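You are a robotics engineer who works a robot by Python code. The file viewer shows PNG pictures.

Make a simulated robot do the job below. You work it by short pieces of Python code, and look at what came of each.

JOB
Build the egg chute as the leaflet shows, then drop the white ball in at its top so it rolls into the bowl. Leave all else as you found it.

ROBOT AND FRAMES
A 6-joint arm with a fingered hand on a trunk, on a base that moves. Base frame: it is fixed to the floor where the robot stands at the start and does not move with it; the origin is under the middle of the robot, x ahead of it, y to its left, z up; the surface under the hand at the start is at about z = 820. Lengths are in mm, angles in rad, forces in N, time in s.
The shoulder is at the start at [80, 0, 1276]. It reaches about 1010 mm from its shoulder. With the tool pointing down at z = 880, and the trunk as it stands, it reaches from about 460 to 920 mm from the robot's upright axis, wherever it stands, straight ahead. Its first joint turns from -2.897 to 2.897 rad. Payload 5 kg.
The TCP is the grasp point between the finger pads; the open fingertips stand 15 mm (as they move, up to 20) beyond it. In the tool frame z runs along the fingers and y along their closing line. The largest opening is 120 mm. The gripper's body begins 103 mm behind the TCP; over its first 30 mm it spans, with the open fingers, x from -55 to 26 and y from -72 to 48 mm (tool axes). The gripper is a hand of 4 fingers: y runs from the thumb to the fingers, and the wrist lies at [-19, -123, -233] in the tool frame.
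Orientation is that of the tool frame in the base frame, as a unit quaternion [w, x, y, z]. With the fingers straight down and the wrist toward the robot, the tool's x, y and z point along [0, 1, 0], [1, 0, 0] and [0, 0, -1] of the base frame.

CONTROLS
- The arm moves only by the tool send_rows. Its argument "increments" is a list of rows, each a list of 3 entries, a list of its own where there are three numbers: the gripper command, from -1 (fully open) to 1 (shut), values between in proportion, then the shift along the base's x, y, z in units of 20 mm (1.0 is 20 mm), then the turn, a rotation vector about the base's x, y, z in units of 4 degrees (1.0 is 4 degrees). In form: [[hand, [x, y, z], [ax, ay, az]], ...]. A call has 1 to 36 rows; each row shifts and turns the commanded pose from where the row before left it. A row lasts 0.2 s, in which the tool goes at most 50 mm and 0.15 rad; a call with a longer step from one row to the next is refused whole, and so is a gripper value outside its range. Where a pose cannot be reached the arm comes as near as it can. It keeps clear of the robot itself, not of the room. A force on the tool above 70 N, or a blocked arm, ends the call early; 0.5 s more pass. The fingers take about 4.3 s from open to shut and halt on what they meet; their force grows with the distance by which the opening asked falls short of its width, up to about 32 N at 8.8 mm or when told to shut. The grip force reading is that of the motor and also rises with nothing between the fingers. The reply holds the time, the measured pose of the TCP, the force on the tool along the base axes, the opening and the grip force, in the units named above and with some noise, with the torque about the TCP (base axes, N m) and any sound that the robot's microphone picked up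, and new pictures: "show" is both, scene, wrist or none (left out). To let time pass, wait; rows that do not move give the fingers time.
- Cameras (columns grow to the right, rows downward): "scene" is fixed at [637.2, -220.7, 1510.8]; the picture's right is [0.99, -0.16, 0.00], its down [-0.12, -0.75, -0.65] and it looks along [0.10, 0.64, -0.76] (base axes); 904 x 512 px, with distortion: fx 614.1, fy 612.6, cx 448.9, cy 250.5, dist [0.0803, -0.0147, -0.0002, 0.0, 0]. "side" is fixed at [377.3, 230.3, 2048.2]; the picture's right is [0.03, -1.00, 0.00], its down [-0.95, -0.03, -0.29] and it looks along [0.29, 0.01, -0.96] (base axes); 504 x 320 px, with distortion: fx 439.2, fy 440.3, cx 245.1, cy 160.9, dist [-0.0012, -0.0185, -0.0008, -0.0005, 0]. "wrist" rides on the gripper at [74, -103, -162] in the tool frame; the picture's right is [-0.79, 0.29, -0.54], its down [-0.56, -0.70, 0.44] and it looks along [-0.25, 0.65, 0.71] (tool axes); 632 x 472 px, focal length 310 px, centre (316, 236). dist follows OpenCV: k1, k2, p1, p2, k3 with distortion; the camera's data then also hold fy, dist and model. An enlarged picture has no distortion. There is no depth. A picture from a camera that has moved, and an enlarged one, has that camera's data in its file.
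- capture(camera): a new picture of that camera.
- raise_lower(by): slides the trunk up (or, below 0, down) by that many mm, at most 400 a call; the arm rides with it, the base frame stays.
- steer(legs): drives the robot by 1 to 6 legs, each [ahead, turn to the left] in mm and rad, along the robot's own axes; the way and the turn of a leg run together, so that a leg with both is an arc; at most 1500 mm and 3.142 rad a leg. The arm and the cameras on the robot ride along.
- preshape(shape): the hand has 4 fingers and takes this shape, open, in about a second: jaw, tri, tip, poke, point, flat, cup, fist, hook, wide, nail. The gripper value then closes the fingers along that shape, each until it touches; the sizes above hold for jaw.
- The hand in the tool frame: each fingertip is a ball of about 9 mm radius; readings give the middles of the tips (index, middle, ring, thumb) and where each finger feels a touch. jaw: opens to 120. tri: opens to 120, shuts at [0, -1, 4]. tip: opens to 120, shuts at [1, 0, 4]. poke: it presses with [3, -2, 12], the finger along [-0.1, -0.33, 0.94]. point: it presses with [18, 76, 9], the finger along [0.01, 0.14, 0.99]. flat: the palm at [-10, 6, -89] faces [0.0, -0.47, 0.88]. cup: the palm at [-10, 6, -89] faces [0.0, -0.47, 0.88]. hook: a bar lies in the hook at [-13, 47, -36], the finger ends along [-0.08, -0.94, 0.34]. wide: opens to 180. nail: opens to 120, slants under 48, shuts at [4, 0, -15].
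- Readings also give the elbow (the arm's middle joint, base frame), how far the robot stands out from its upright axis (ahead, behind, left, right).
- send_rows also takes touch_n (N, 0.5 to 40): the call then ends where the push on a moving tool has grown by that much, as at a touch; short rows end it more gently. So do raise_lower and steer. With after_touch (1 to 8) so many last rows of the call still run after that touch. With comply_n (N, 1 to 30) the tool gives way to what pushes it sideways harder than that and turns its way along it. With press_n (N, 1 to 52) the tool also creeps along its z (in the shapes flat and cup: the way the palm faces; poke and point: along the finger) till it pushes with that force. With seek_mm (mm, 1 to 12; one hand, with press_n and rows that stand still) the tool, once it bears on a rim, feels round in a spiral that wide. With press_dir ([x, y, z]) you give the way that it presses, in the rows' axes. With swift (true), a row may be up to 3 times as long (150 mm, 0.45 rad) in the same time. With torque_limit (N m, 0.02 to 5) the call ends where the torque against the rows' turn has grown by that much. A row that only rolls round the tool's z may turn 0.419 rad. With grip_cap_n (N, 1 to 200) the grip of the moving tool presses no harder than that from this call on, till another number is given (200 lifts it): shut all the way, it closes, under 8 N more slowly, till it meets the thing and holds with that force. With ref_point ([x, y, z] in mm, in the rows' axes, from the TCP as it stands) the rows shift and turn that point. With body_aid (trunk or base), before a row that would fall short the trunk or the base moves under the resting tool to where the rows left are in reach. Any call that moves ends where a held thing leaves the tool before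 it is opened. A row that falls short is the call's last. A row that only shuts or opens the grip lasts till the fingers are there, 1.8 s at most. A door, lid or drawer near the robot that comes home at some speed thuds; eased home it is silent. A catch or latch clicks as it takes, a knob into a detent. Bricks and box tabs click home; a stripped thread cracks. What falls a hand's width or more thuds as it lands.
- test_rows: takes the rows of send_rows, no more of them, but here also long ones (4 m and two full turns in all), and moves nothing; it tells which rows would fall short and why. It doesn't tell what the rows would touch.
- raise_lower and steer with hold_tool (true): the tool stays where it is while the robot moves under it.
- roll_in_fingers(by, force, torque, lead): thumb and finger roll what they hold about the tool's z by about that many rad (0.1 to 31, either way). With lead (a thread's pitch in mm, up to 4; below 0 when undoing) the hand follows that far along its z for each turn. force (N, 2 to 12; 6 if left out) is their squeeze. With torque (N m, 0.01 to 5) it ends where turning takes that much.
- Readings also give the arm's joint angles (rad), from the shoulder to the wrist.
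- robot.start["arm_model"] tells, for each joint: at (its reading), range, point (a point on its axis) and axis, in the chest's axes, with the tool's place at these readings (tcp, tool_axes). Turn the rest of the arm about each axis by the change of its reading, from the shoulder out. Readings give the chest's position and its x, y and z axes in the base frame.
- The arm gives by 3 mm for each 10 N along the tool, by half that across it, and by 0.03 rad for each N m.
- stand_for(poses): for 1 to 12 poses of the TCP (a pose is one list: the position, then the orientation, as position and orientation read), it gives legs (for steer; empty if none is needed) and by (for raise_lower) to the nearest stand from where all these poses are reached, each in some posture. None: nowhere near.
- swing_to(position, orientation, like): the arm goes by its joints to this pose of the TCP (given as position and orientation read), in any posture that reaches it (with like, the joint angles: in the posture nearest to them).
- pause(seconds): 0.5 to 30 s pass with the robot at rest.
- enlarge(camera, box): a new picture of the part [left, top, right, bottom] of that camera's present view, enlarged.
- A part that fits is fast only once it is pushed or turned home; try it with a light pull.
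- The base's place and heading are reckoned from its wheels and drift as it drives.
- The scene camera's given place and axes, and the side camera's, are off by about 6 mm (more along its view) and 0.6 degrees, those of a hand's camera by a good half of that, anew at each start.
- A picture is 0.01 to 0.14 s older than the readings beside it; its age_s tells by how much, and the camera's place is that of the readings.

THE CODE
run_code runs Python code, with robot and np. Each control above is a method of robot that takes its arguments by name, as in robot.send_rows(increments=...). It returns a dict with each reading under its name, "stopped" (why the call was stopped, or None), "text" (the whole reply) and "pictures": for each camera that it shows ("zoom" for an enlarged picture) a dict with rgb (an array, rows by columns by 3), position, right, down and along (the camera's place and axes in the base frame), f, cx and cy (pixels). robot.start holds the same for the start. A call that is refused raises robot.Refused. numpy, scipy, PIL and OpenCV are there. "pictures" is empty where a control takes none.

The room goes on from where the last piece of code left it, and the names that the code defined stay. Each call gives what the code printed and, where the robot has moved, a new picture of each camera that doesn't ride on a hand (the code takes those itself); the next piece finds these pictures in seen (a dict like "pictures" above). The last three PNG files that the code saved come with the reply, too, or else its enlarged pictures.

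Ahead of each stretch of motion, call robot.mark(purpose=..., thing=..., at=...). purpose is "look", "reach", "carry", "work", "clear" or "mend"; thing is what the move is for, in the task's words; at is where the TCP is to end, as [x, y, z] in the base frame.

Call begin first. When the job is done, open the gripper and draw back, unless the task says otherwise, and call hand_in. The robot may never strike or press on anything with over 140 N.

Request:
begin()

```text
The code runs in /workdir/runs/start0.
clock: 0.0
position: [457.3, 550.6, 1035.1]
orientation: [0.0, 0.707, 0.708, 0.0]
force: [0.0, -0.1, 1.4]
wrist_torque: [-0.02, -0.04, -0.01]
finger_gap: 119.4
gripper_force: 0.1
shape: jaw
fingertips: [[7.6, 68.2, 4.5], [-13.6, 69.2, 4.9], [-35.9, 69.3, -0.5], [-0.2, -68.6, 1.4]]
joint angles: [-1.126, 0.86, 0.0, 1.557, -0.644, -2.011, 0.723]
elbow: [221.8, 298.1, 1039.5]
trunk travel left (down, up): [-555.0, 285.0]
robot x, y, heading: [1.7, -1.8, 0.0]
stands out: [548.0, 296.0, 641.0, 338.0]
chest position: [0.6, 1.3, 1275.6]
chest axes: [[1.0, 0.0, -0.0001], [0.0, 1.0, -0.0002], [0.0001, 0.0002, 1.0]]
at 0 s; pictures: scene, side
```

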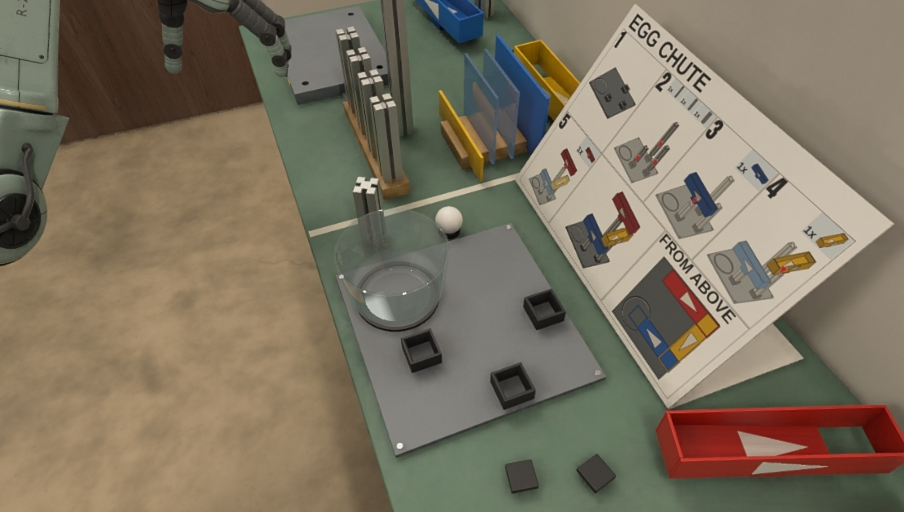

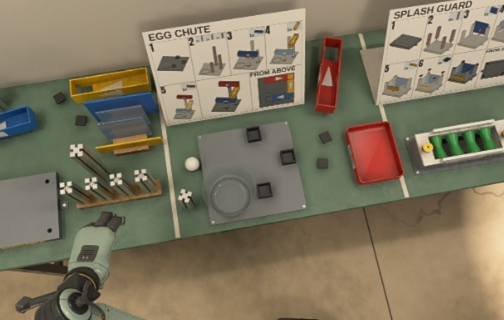

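```python
from PIL import Image
import cv2
print(robot.start.keys())
print(robot.start['arm_model'])
for k,v in robot.start['pictures'].items():
    print(k,{a:(b if a!='rgb' else b.shape) for a,b in v.items()})
def save(p,name,scale=1):
    im=Image.fromarray(p['rgb'] if isinstance(p,dict) else p)
    if scale!=1: im=im.resize((int(im.width*scale),int(im.height*scale)),Image.LANCZOS)
    im.save(name)
def zoom(cam,box,name=None):
    r=robot.enlarge(camera=cam,box=box)
    p=r['pictures']['zoom']
    if name: save(p,name)
    return p
z1=zoom('scene',[510,0,904,410],'a.png')
z2=zoom('side',[135,0,315,130],'b.png')
print({a:(b if a!='rgb' else b.shape) for a,b in z1.items()})
```

```text
dict_keys(['stopped', 'text', 'clock', 'position', 'orientation', 'force', 'wrist_torque', 'finger_gap', 'gripper_force', 'shape', 'fingertips', 'joint angles', 'elbow', 'trunk travel left (down, up)', 'robot x, y, heading', 'stands out', 'chest position', 'chest axes', 'pictures', 'arm_model'])
{'at': [-1.12556, 0.85957, 0.0, 1.55631, -0.6435, -2.0101, 0.72326], 'range': [[-2.86234, 2.86234], [-1.15192, 2.16421], [0.0, 0.0], [0.03491, 2.56563], [-2.86234, 2.86234], [-2.00713, 2.00713], [-3.00197, 3.00197]], 'point': [[79.9, -0.3, 105.1], [79.9, -0.3, 0.1], [119.8, 83.3, -79.6], [223.6, 301.0, -236.3], [267.2, 392.2, -180.6], [333.2, 530.6, -7.6], [375.4, 530.6, -63.5]], 'axis': [[0.0001, 0.0002, -1.0], [0.9025, -0.4306, 0.0], [0.0, 0.0, 0.0], [0.9025, -0.4306, 0.0], [0.2857, 0.5987, 0.7483], [0.5287, -0.7497, 0.398], [0.6019, 0.0005, -0.7985]], 'slides': [False, False, False, False, False, False, False], 'tcp': [456.2, 550.2, -240.6], 'tool_axes': [[-0.0002, 1.0, 0.0005], [1.0, 0.0002, 0.0002], [0.0002, 0.0005, -1.0]]}
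scene {'position': array([ 637.2, -220.7, 1510.8]), 'right': array([ 0.987 , -0.1609,  0.    ]), 'down': array([-0.1226, -0.752 , -0.6476]), 'along': array([ 0.1042,  0.6392, -0.762 ]), 'f': 614.1, 'cx': 448.9, 'cy': 250.5, 'fy': 612.6, 'dist': array([ 0.0803, -0.0147, -0.0002,  0.    ,  0.    ]), 'model': 'radial', 'age_s': 0.072, 'rgb': (512, 904, 3)}
wrist {'position': array([ 353.8,  625.8, 1197.3]), 'right': array([ 0.2895, -0.7888,  0.5423]), 'down': array([-0.7   , -0.5608, -0.4421]), 'along': array([ 0.6528, -0.2516, -0.7145]), 'f': 310.0, 'cx': 316.0, 'cy': 236.0, 'age_s': 0.033, 'rgb': (472, 632, 3)}
side {'position': array([ 377.3,  230.3, 2048.2]), 'right': array([ 0.0336, -0.9994,  0.    ]), 'down': array([-0.955 , -0.0321, -0.2949]), 'along': array([ 0.2947,  0.0099, -0.9555]), 'f': 439.2, 'cx': 245.1, 'cy': 160.9, 'fy': 440.3, 'dist': array([-0.0012, -0.0185, -0.0008, -0.0005,  0.    ]), 'model': 'radial', 'age_s': 0.088, 'rgb': (320, 504, 3)}
{'position': array([ 637.2, -220.7, 1510.8]), 'right': array([ 0.987 , -0.1609,  0.    ]), 'down': array([-0.1226, -0.752 , -0.6476]), 'along': array([ 0.1042,  0.6392, -0.762 ]), 'f': 774.4, 'cx': 327.3, 'cy': 312.3, 'age_s': 0.072, 'rgb': (513, 904, 3)}
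at 0 s; pictures: a.png, b.png
```

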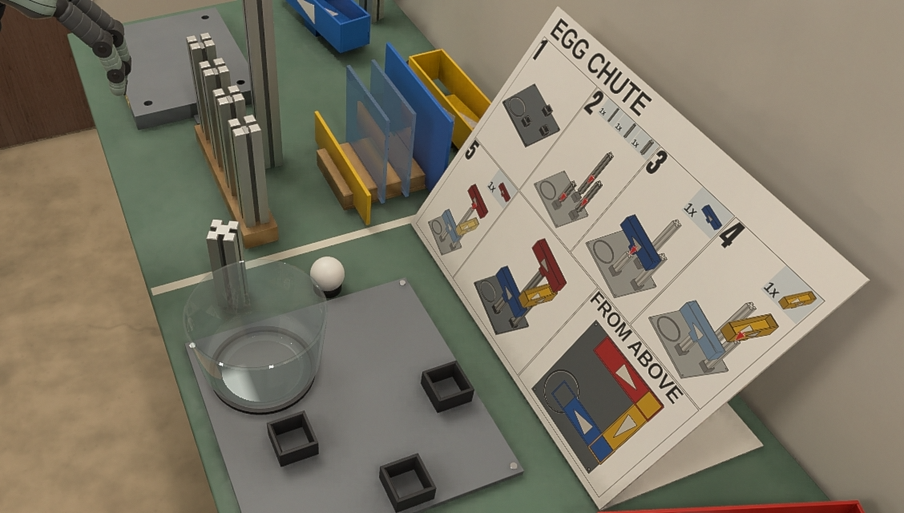

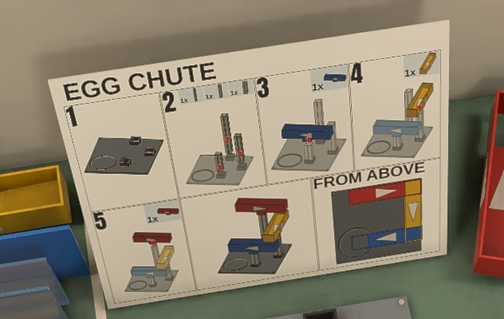

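```python
def grid(ps,cols,name,scale=1):
    ims=[p['rgb'] if isinstance(p,dict) else p for p in ps]
    h=max(i.shape[0] for i in ims); w=max(i.shape[1] for i in ims)
    rows=(len(ims)+cols-1)//cols
    G=np.zeros((rows*h,cols*w,3),np.uint8)
    for k,i in enumerate(ims):
        G[(k//cols)*h:(k//cols)*h+i.shape[0],(k%cols)*w:(k%cols)*w+i.shape[1]]=i
    save(G,name,scale)
grid([zoom('side',b) for b in ([190,25,240,80],[225,22,270,75],[255,15,300,70],[165,75,220,125],[205,68,255,120],[245,60,300,112])],3,'a.png',1.3)
zoom('scene',[600,60,740,190],'b.png')
zoom('scene',[640,140,860,310],'c.png')
```

```text
at 0 s; pictures: a.png, b.png, c.png
```

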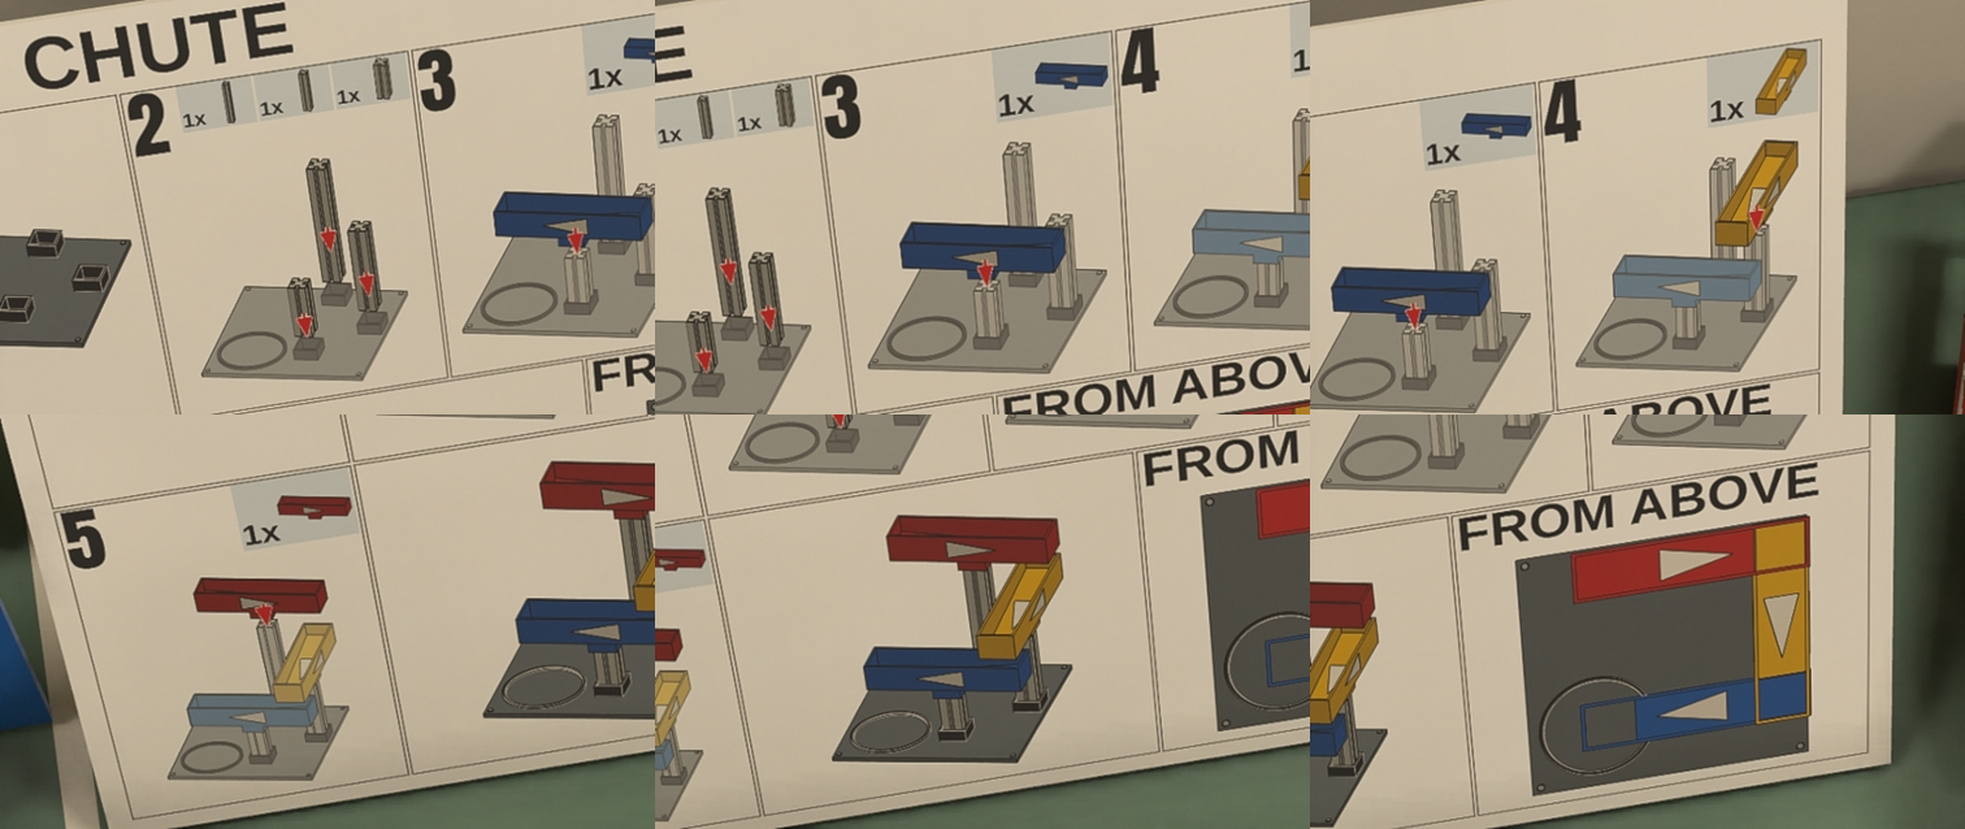

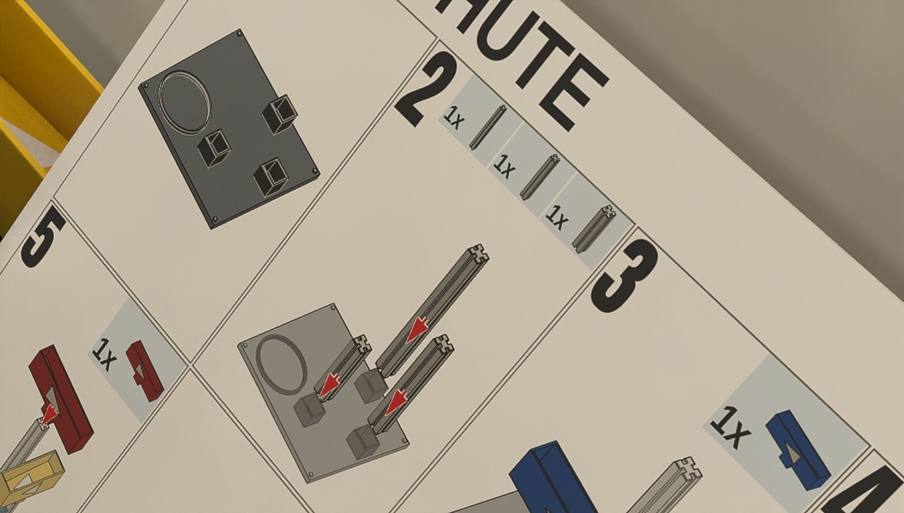

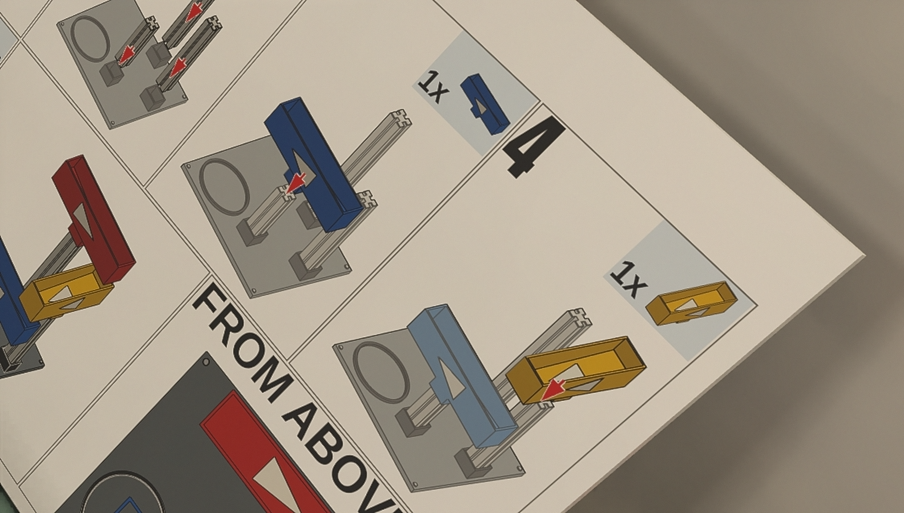

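```python
grid([zoom('side',b) for b in ([0,50,170,160],[0,130,170,250],[160,110,330,230],[290,20,460,190])],2,'a.png',1.8)
zoom('scene',[330,0,590,200],'b.png')
w=robot.capture(camera='wrist')['pictures']['wrist']
save(w,'c.png',2)
```

```text
at 0 s; pictures: a.png, b.png, c.png
```

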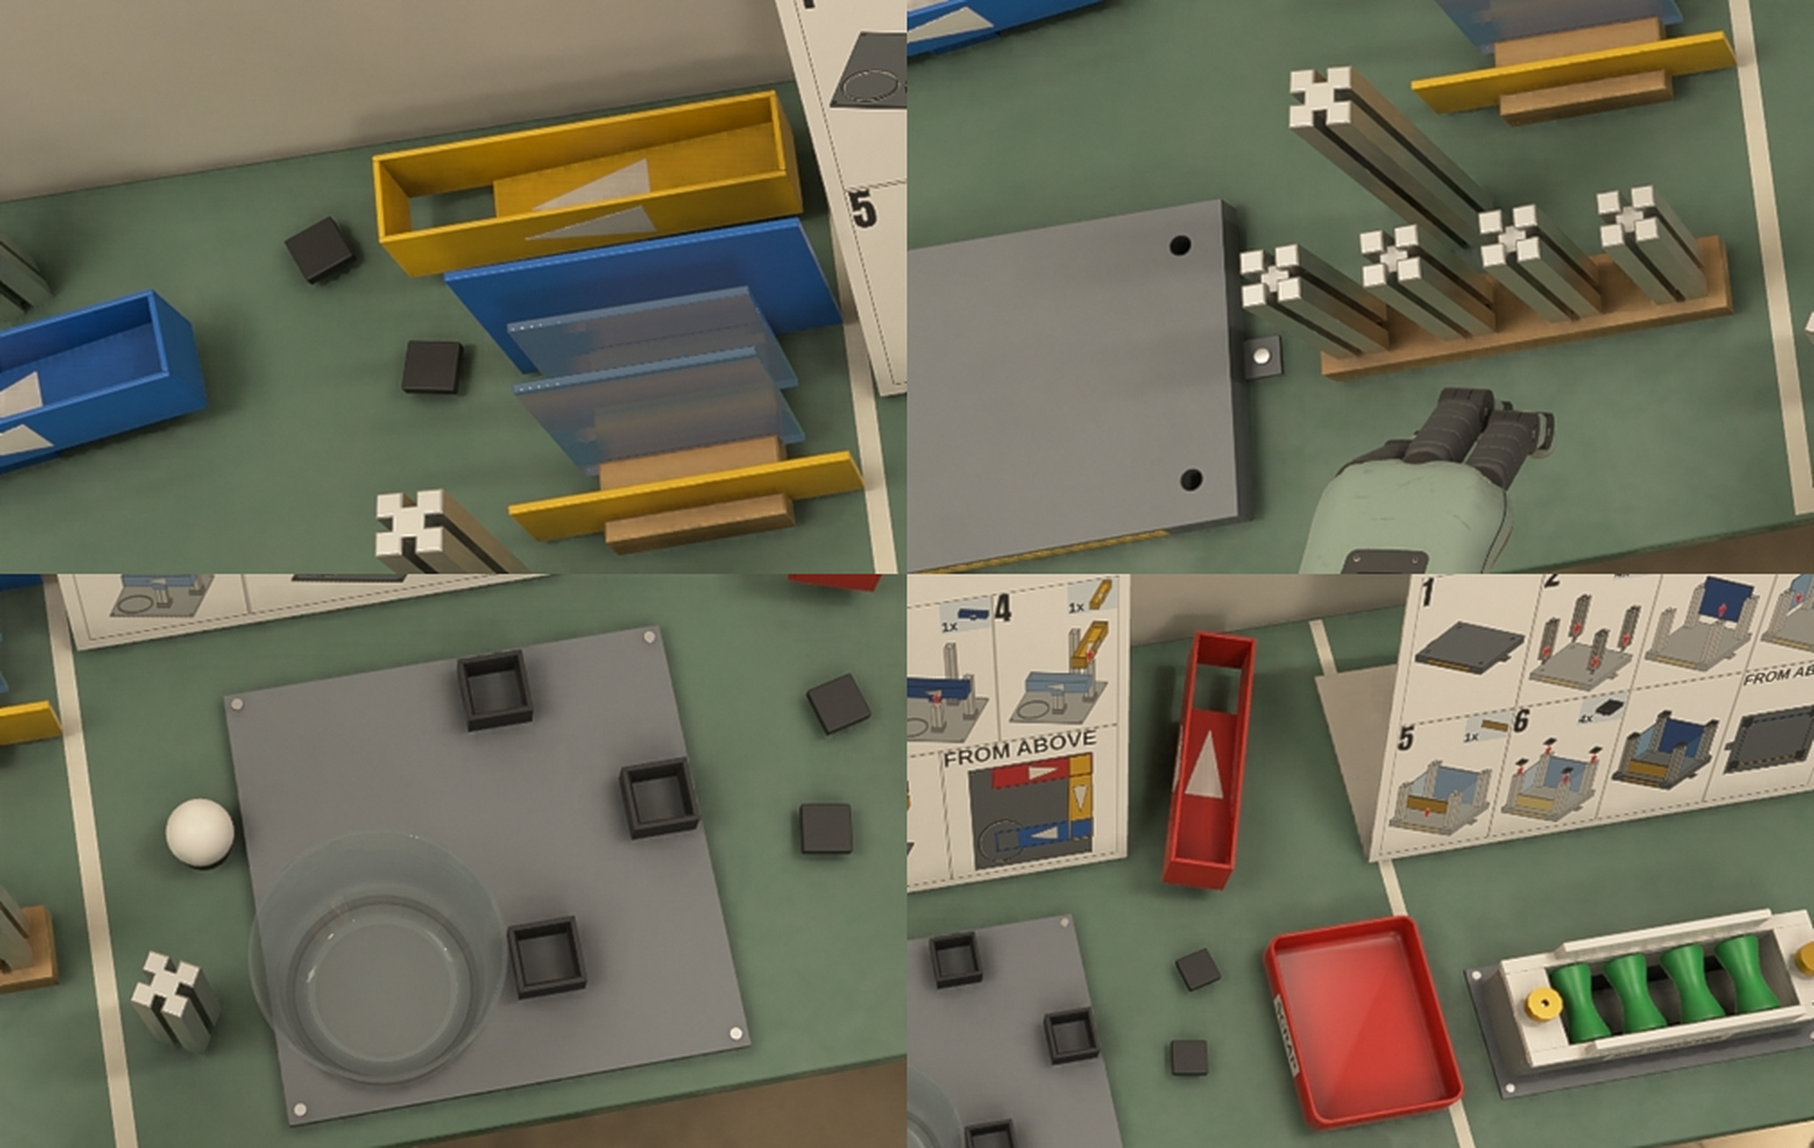

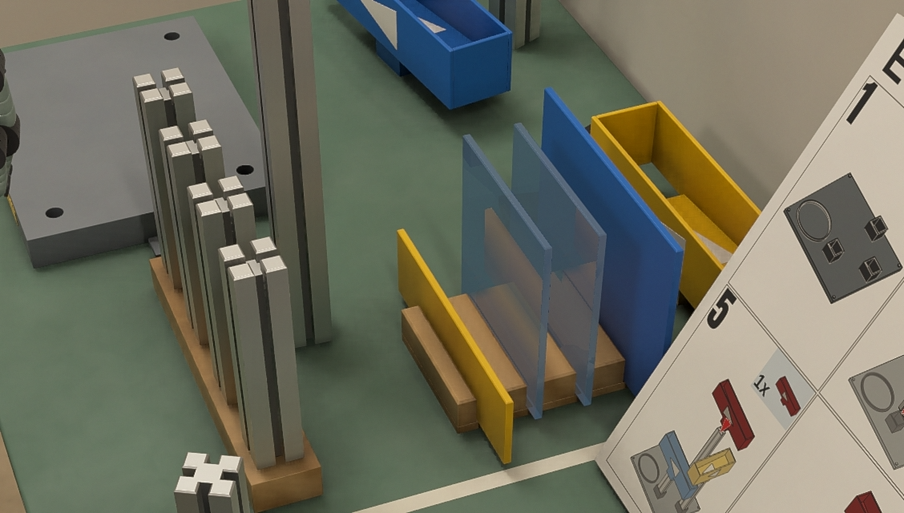

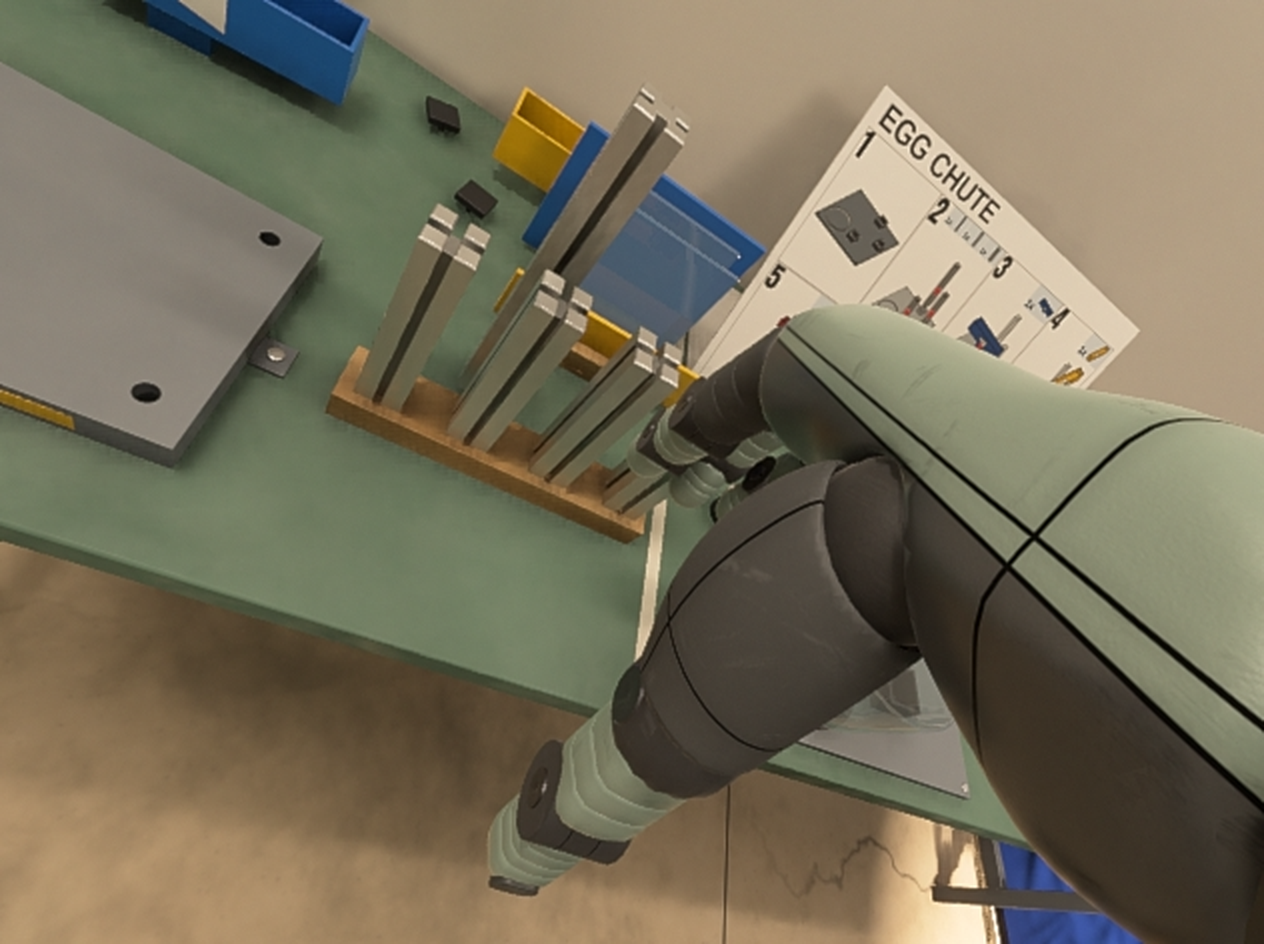

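```python
Z={}
def zz(key,cam,box):
    Z[key]=zoom(cam,box); p=Z[key]
    print(key,p['rgb'].shape,p['f'],p['cx'],p['cy'])
    return p
def ray(p,u,v):
    if 'dist' in p:
        K=np.array([[p['f'],0,p['cx']],[0,p['fy'],p['cy']],[0,0,1]])
        x,y=cv2.undistortPoints(np.array([[[u,v]]],float),K,np.array(p['dist']))[0,0]
    else:
        x,y=(u-p['cx'])/p['f'],(v-p['cy'])/p['f']
    d=np.array(p['right'])*x+np.array(p['down'])*y+np.array(p['along'])
    return np.array(p['position'],float),d/np.linalg.norm(d)
def atz(p,u,v,z):
    o,d=ray(p,u,v); return o+d*(z-o[2])/d[2]
def proj(p,X):
    X=np.atleast_2d(np.array(X,float))-p['position']
    c=np.stack([X@p['right'],X@p['down'],X@p['along']],1)
    if 'dist' in p:
        K=np.array([[p['f'],0,p['cx']],[0,p['fy'],p['cy']],[0,0,1]])
        return cv2.projectPoints(c,np.zeros(3),np.zeros(3),K,np.array(p['dist']))[0][:,0]
    return np.stack([p['cx']+p['f']*c[:,0]/c[:,2],p['cy']+p['f']*c[:,1]/c[:,2]],1)
def tri(*obs):
    A=np.zeros((3,3));b=np.zeros(3);R=[]
    for p,u,v in obs:
        o,d=ray(p,u,v);M=np.eye(3)-np.outer(d,d);A+=M;b+=M@o;R.append((o,M))
    X=np.linalg.solve(A,b)
    return X,[round(float(np.linalg.norm(M@(X-o))),2) for o,M in R]
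np.set_printoptions(precision=2,suppress=True,linewidth=150)
save(zz('s_top','scene',[400,0,550,85]),'a.png',1.5)
save(zz('d_left','side',[0,70,100,150]),'b.png',2)
save(zz('w0_top','wrist',[0,0,260,130]),'c.png',2)
```

```text
s_top (513, 904, 3) 3729.8 294.8 1509.0
d_left (319, 504, 3) 1753.8 1031.6 362.0
w0_top (472, 632, 3) 753.6 768.1 573.7
at 0 s; pictures: a.png, b.png, c.png
```

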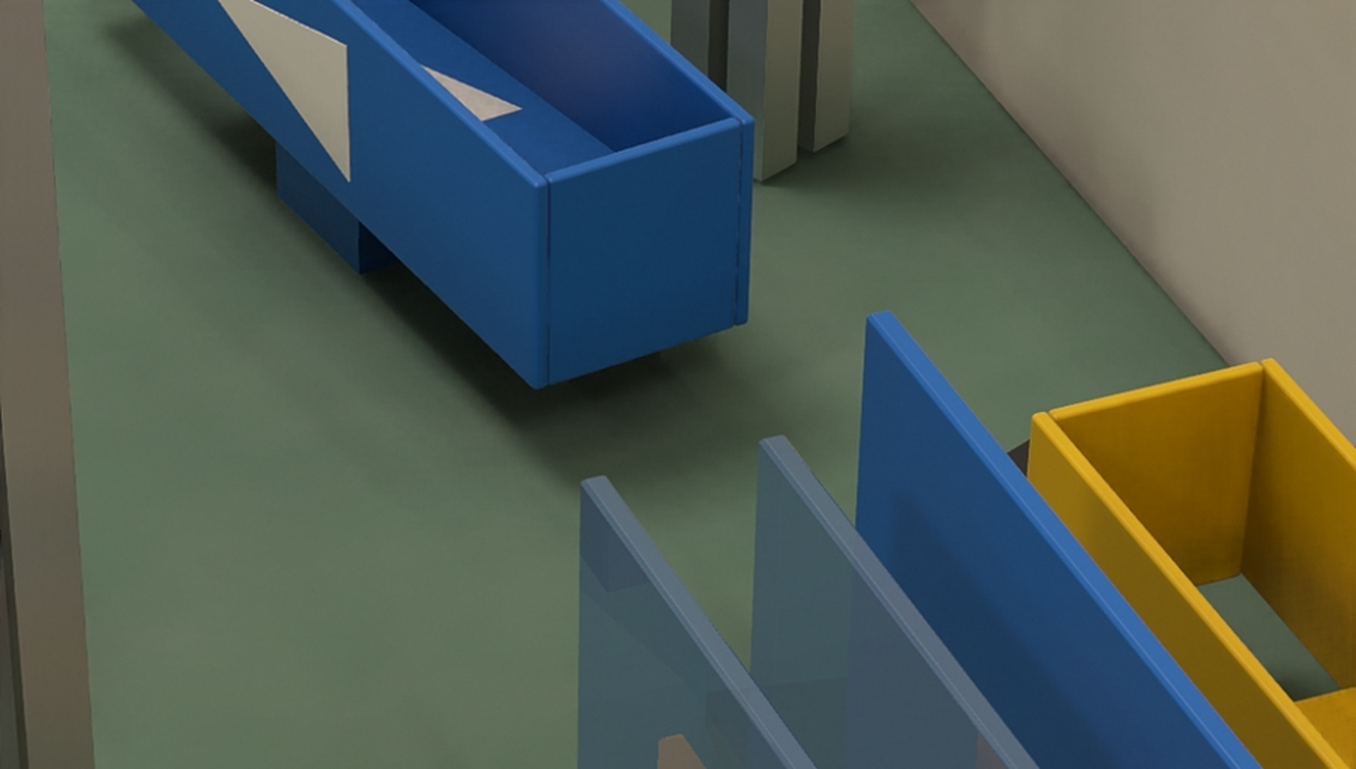

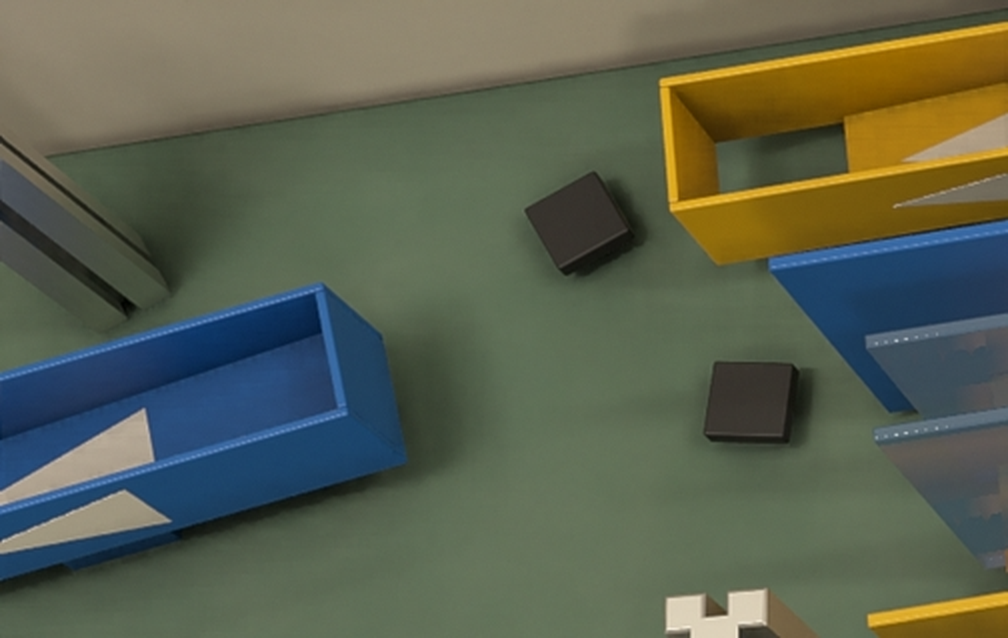

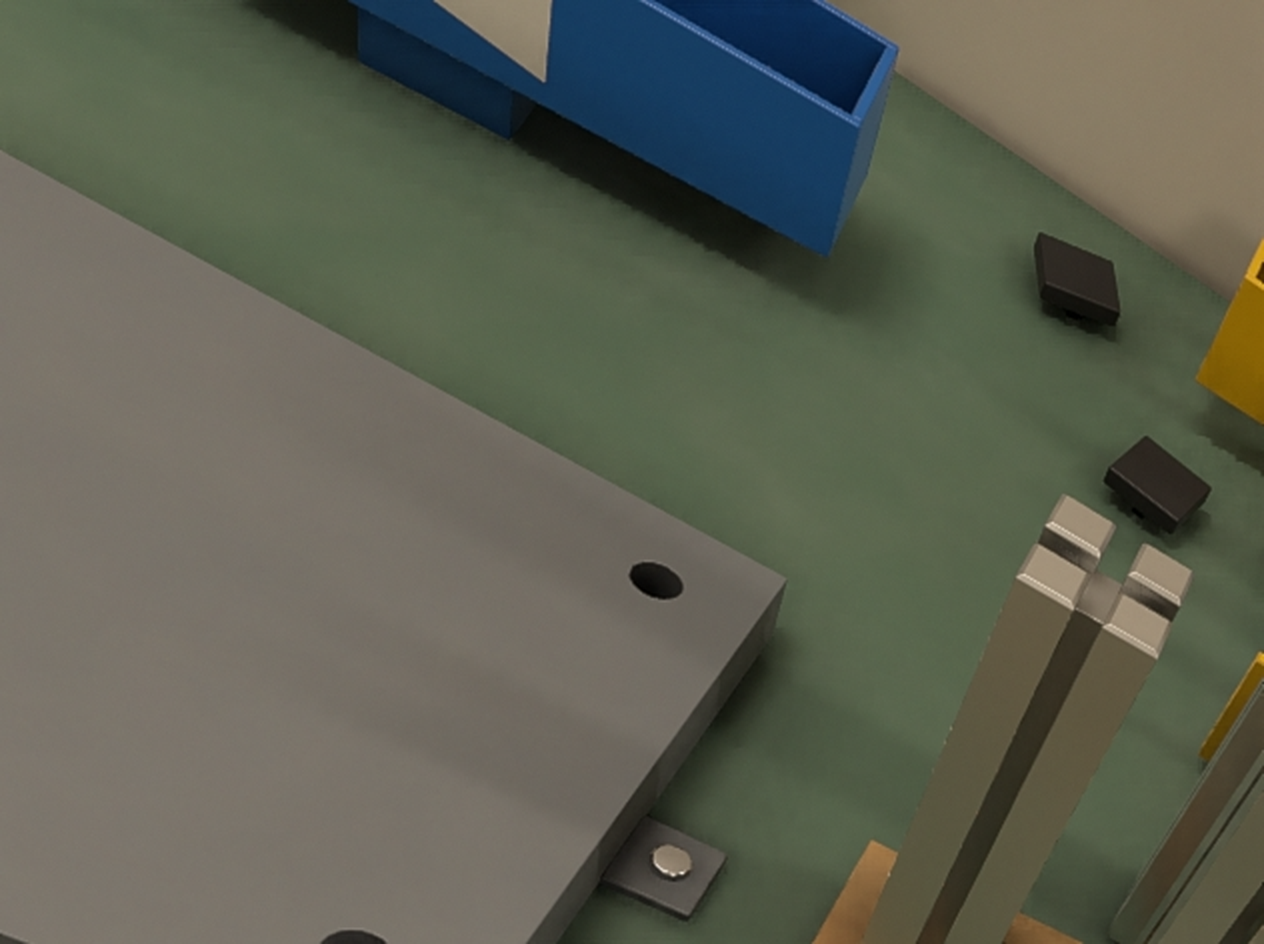

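```python
def sc(p,s):
    q=dict(p); im=Image.fromarray(p['rgb']); 
    q['rgb']=np.array(im.resize((int(im.width*s),int(im.height*s)),Image.LANCZOS))
    q['f']=p['f']*s; q['cx']=(p['cx'])*s; q['cy']=(p['cy'])*s
    if 'fy' in p: q['fy']=p['fy']*s
    return q
def zs(key,cam,box,name=None,s=None,gam=1.0):
    if s is None: s={'scene':2,'side':3,'wrist':2}[cam]
    Z[key]=sc(zoom(cam,box),s)
    if name: save((255*(Z[key]['rgb']/255.)**gam).astype(np.uint8),name)
    return Z[key]
Z['s_top']=sc(Z['s_top'],1.5);Z['d_left']=sc(Z['d_left'],2);Z['w0_top']=sc(Z['w0_top'],2);Z['w0']=sc(w,2)
zs('s_sock','scene',[385,280,615,415],'a.png',gam=0.7)
zs('d_sock','side',[225,118,315,205],'b.png',gam=0.7)
zs('s_short','scene',[325,165,525,285],'c.png')
```

```text
at 0 s; pictures: a.png, b.png, c.png
```

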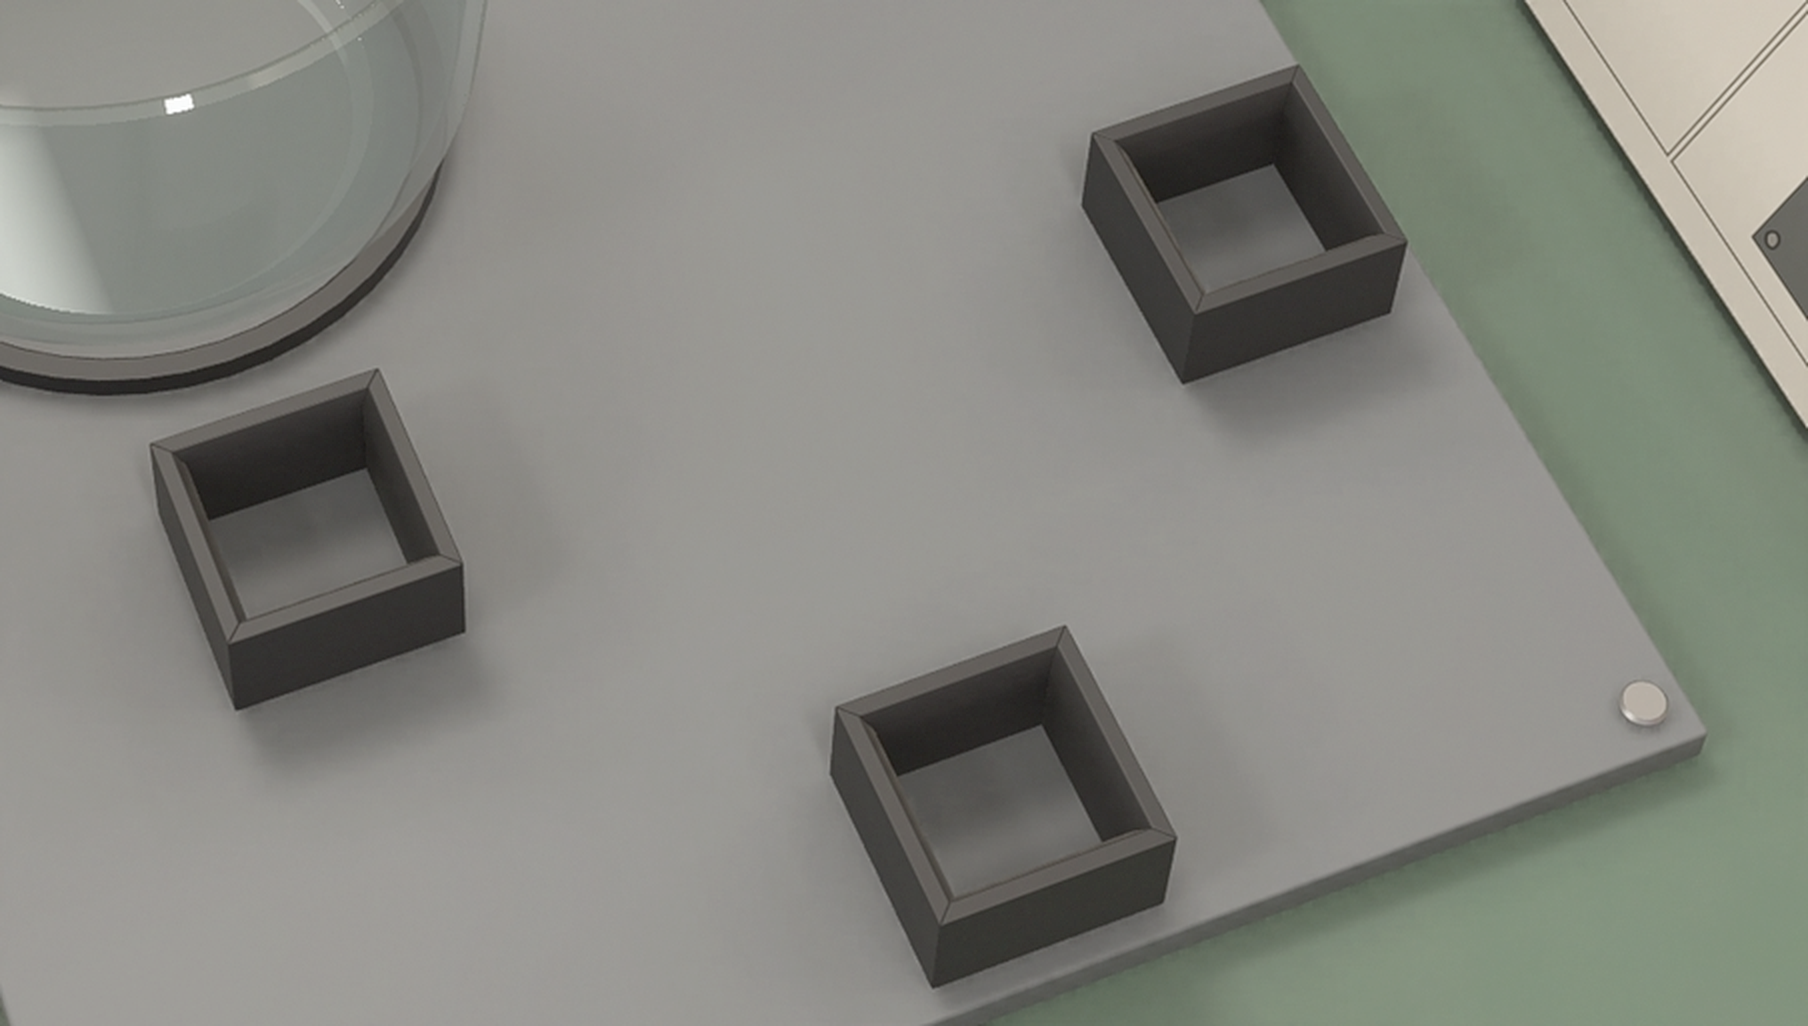

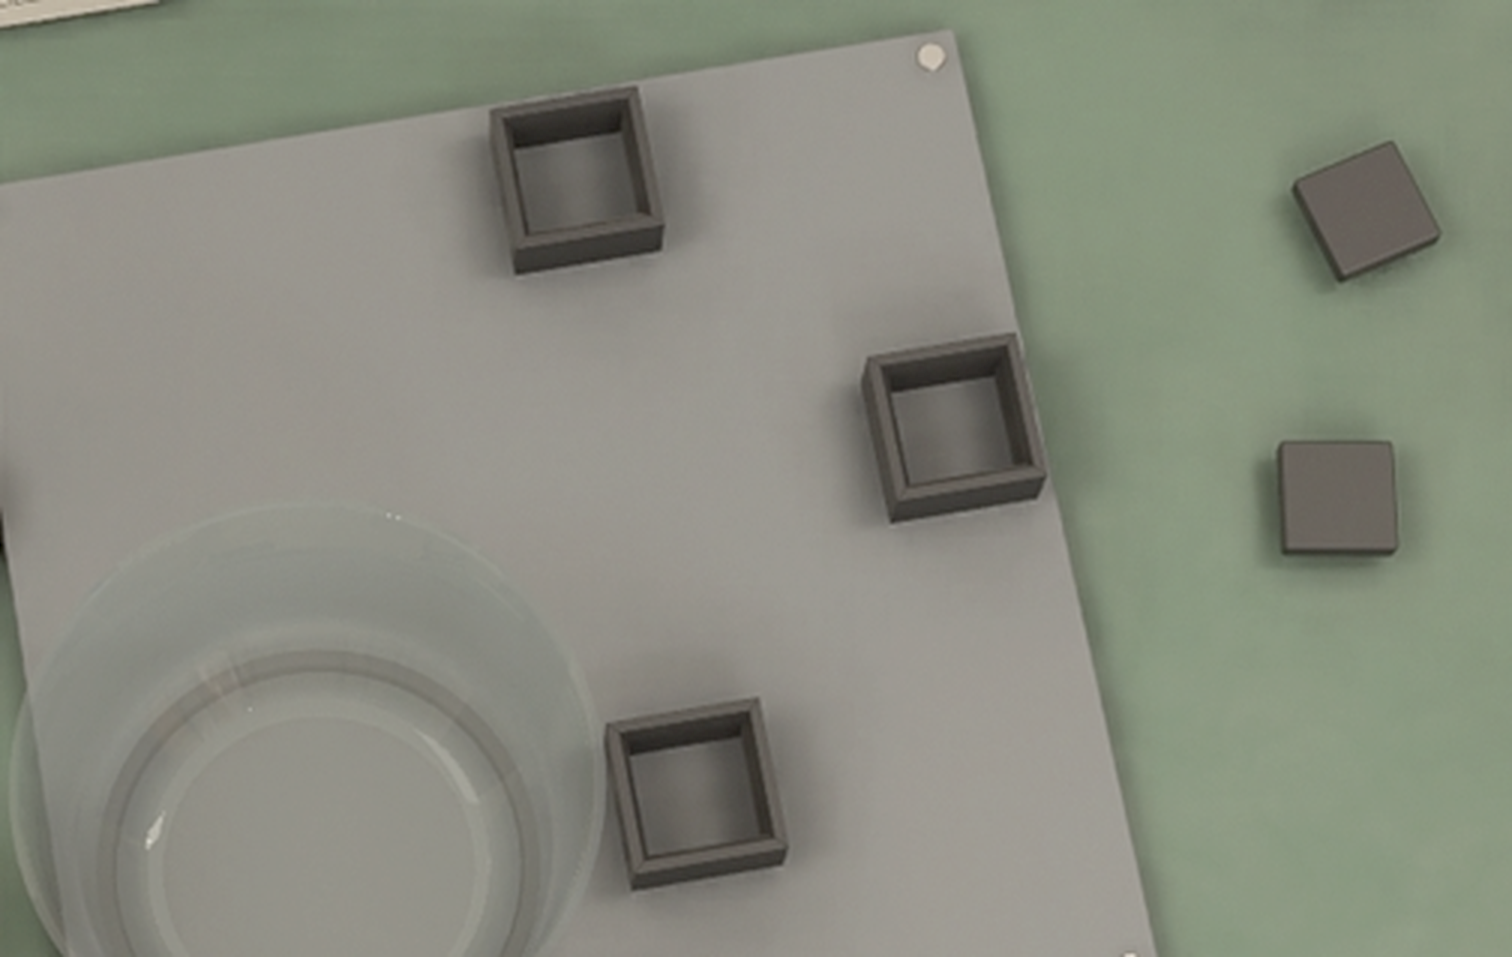

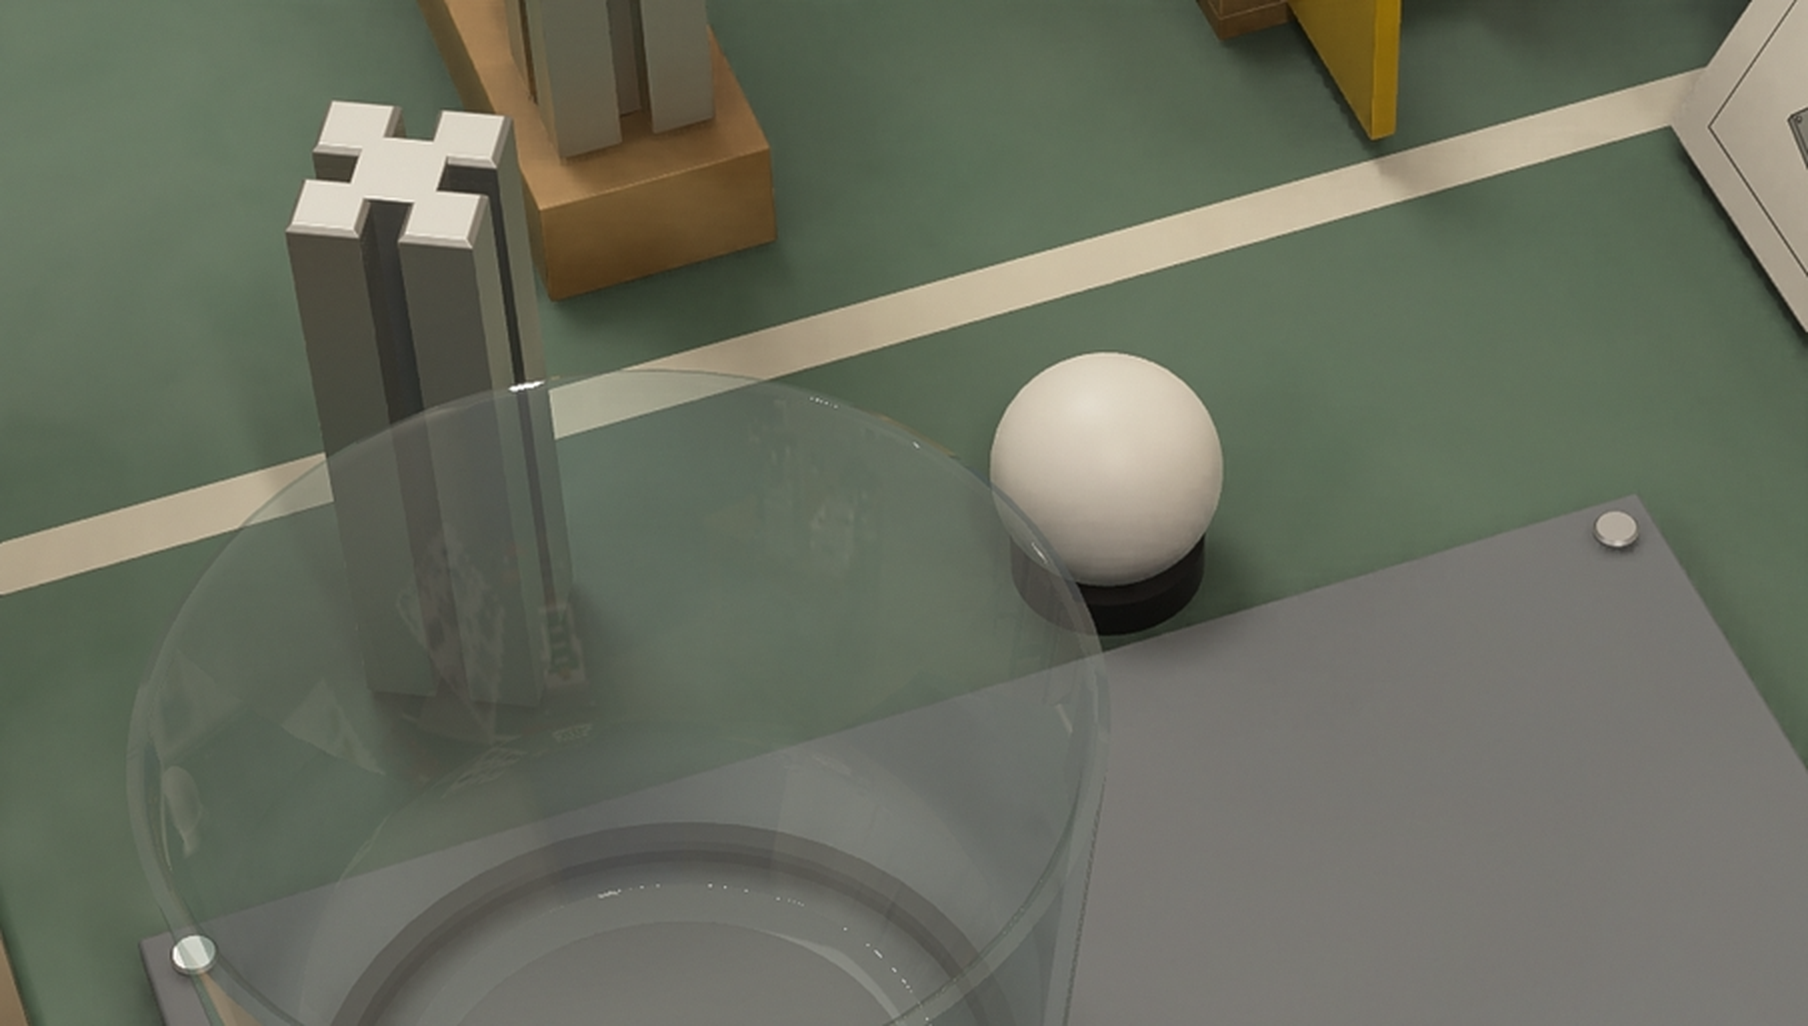

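```python
zs('d_short','side',[150,128,240,228],'a.png')
zs('d_long','side',[40,135,170,215],'b.png')
zs('s_long','scene',[280,0,520,205],'c.png')
```

```text
at 0 s; pictures: a.png, b.png, c.png
```

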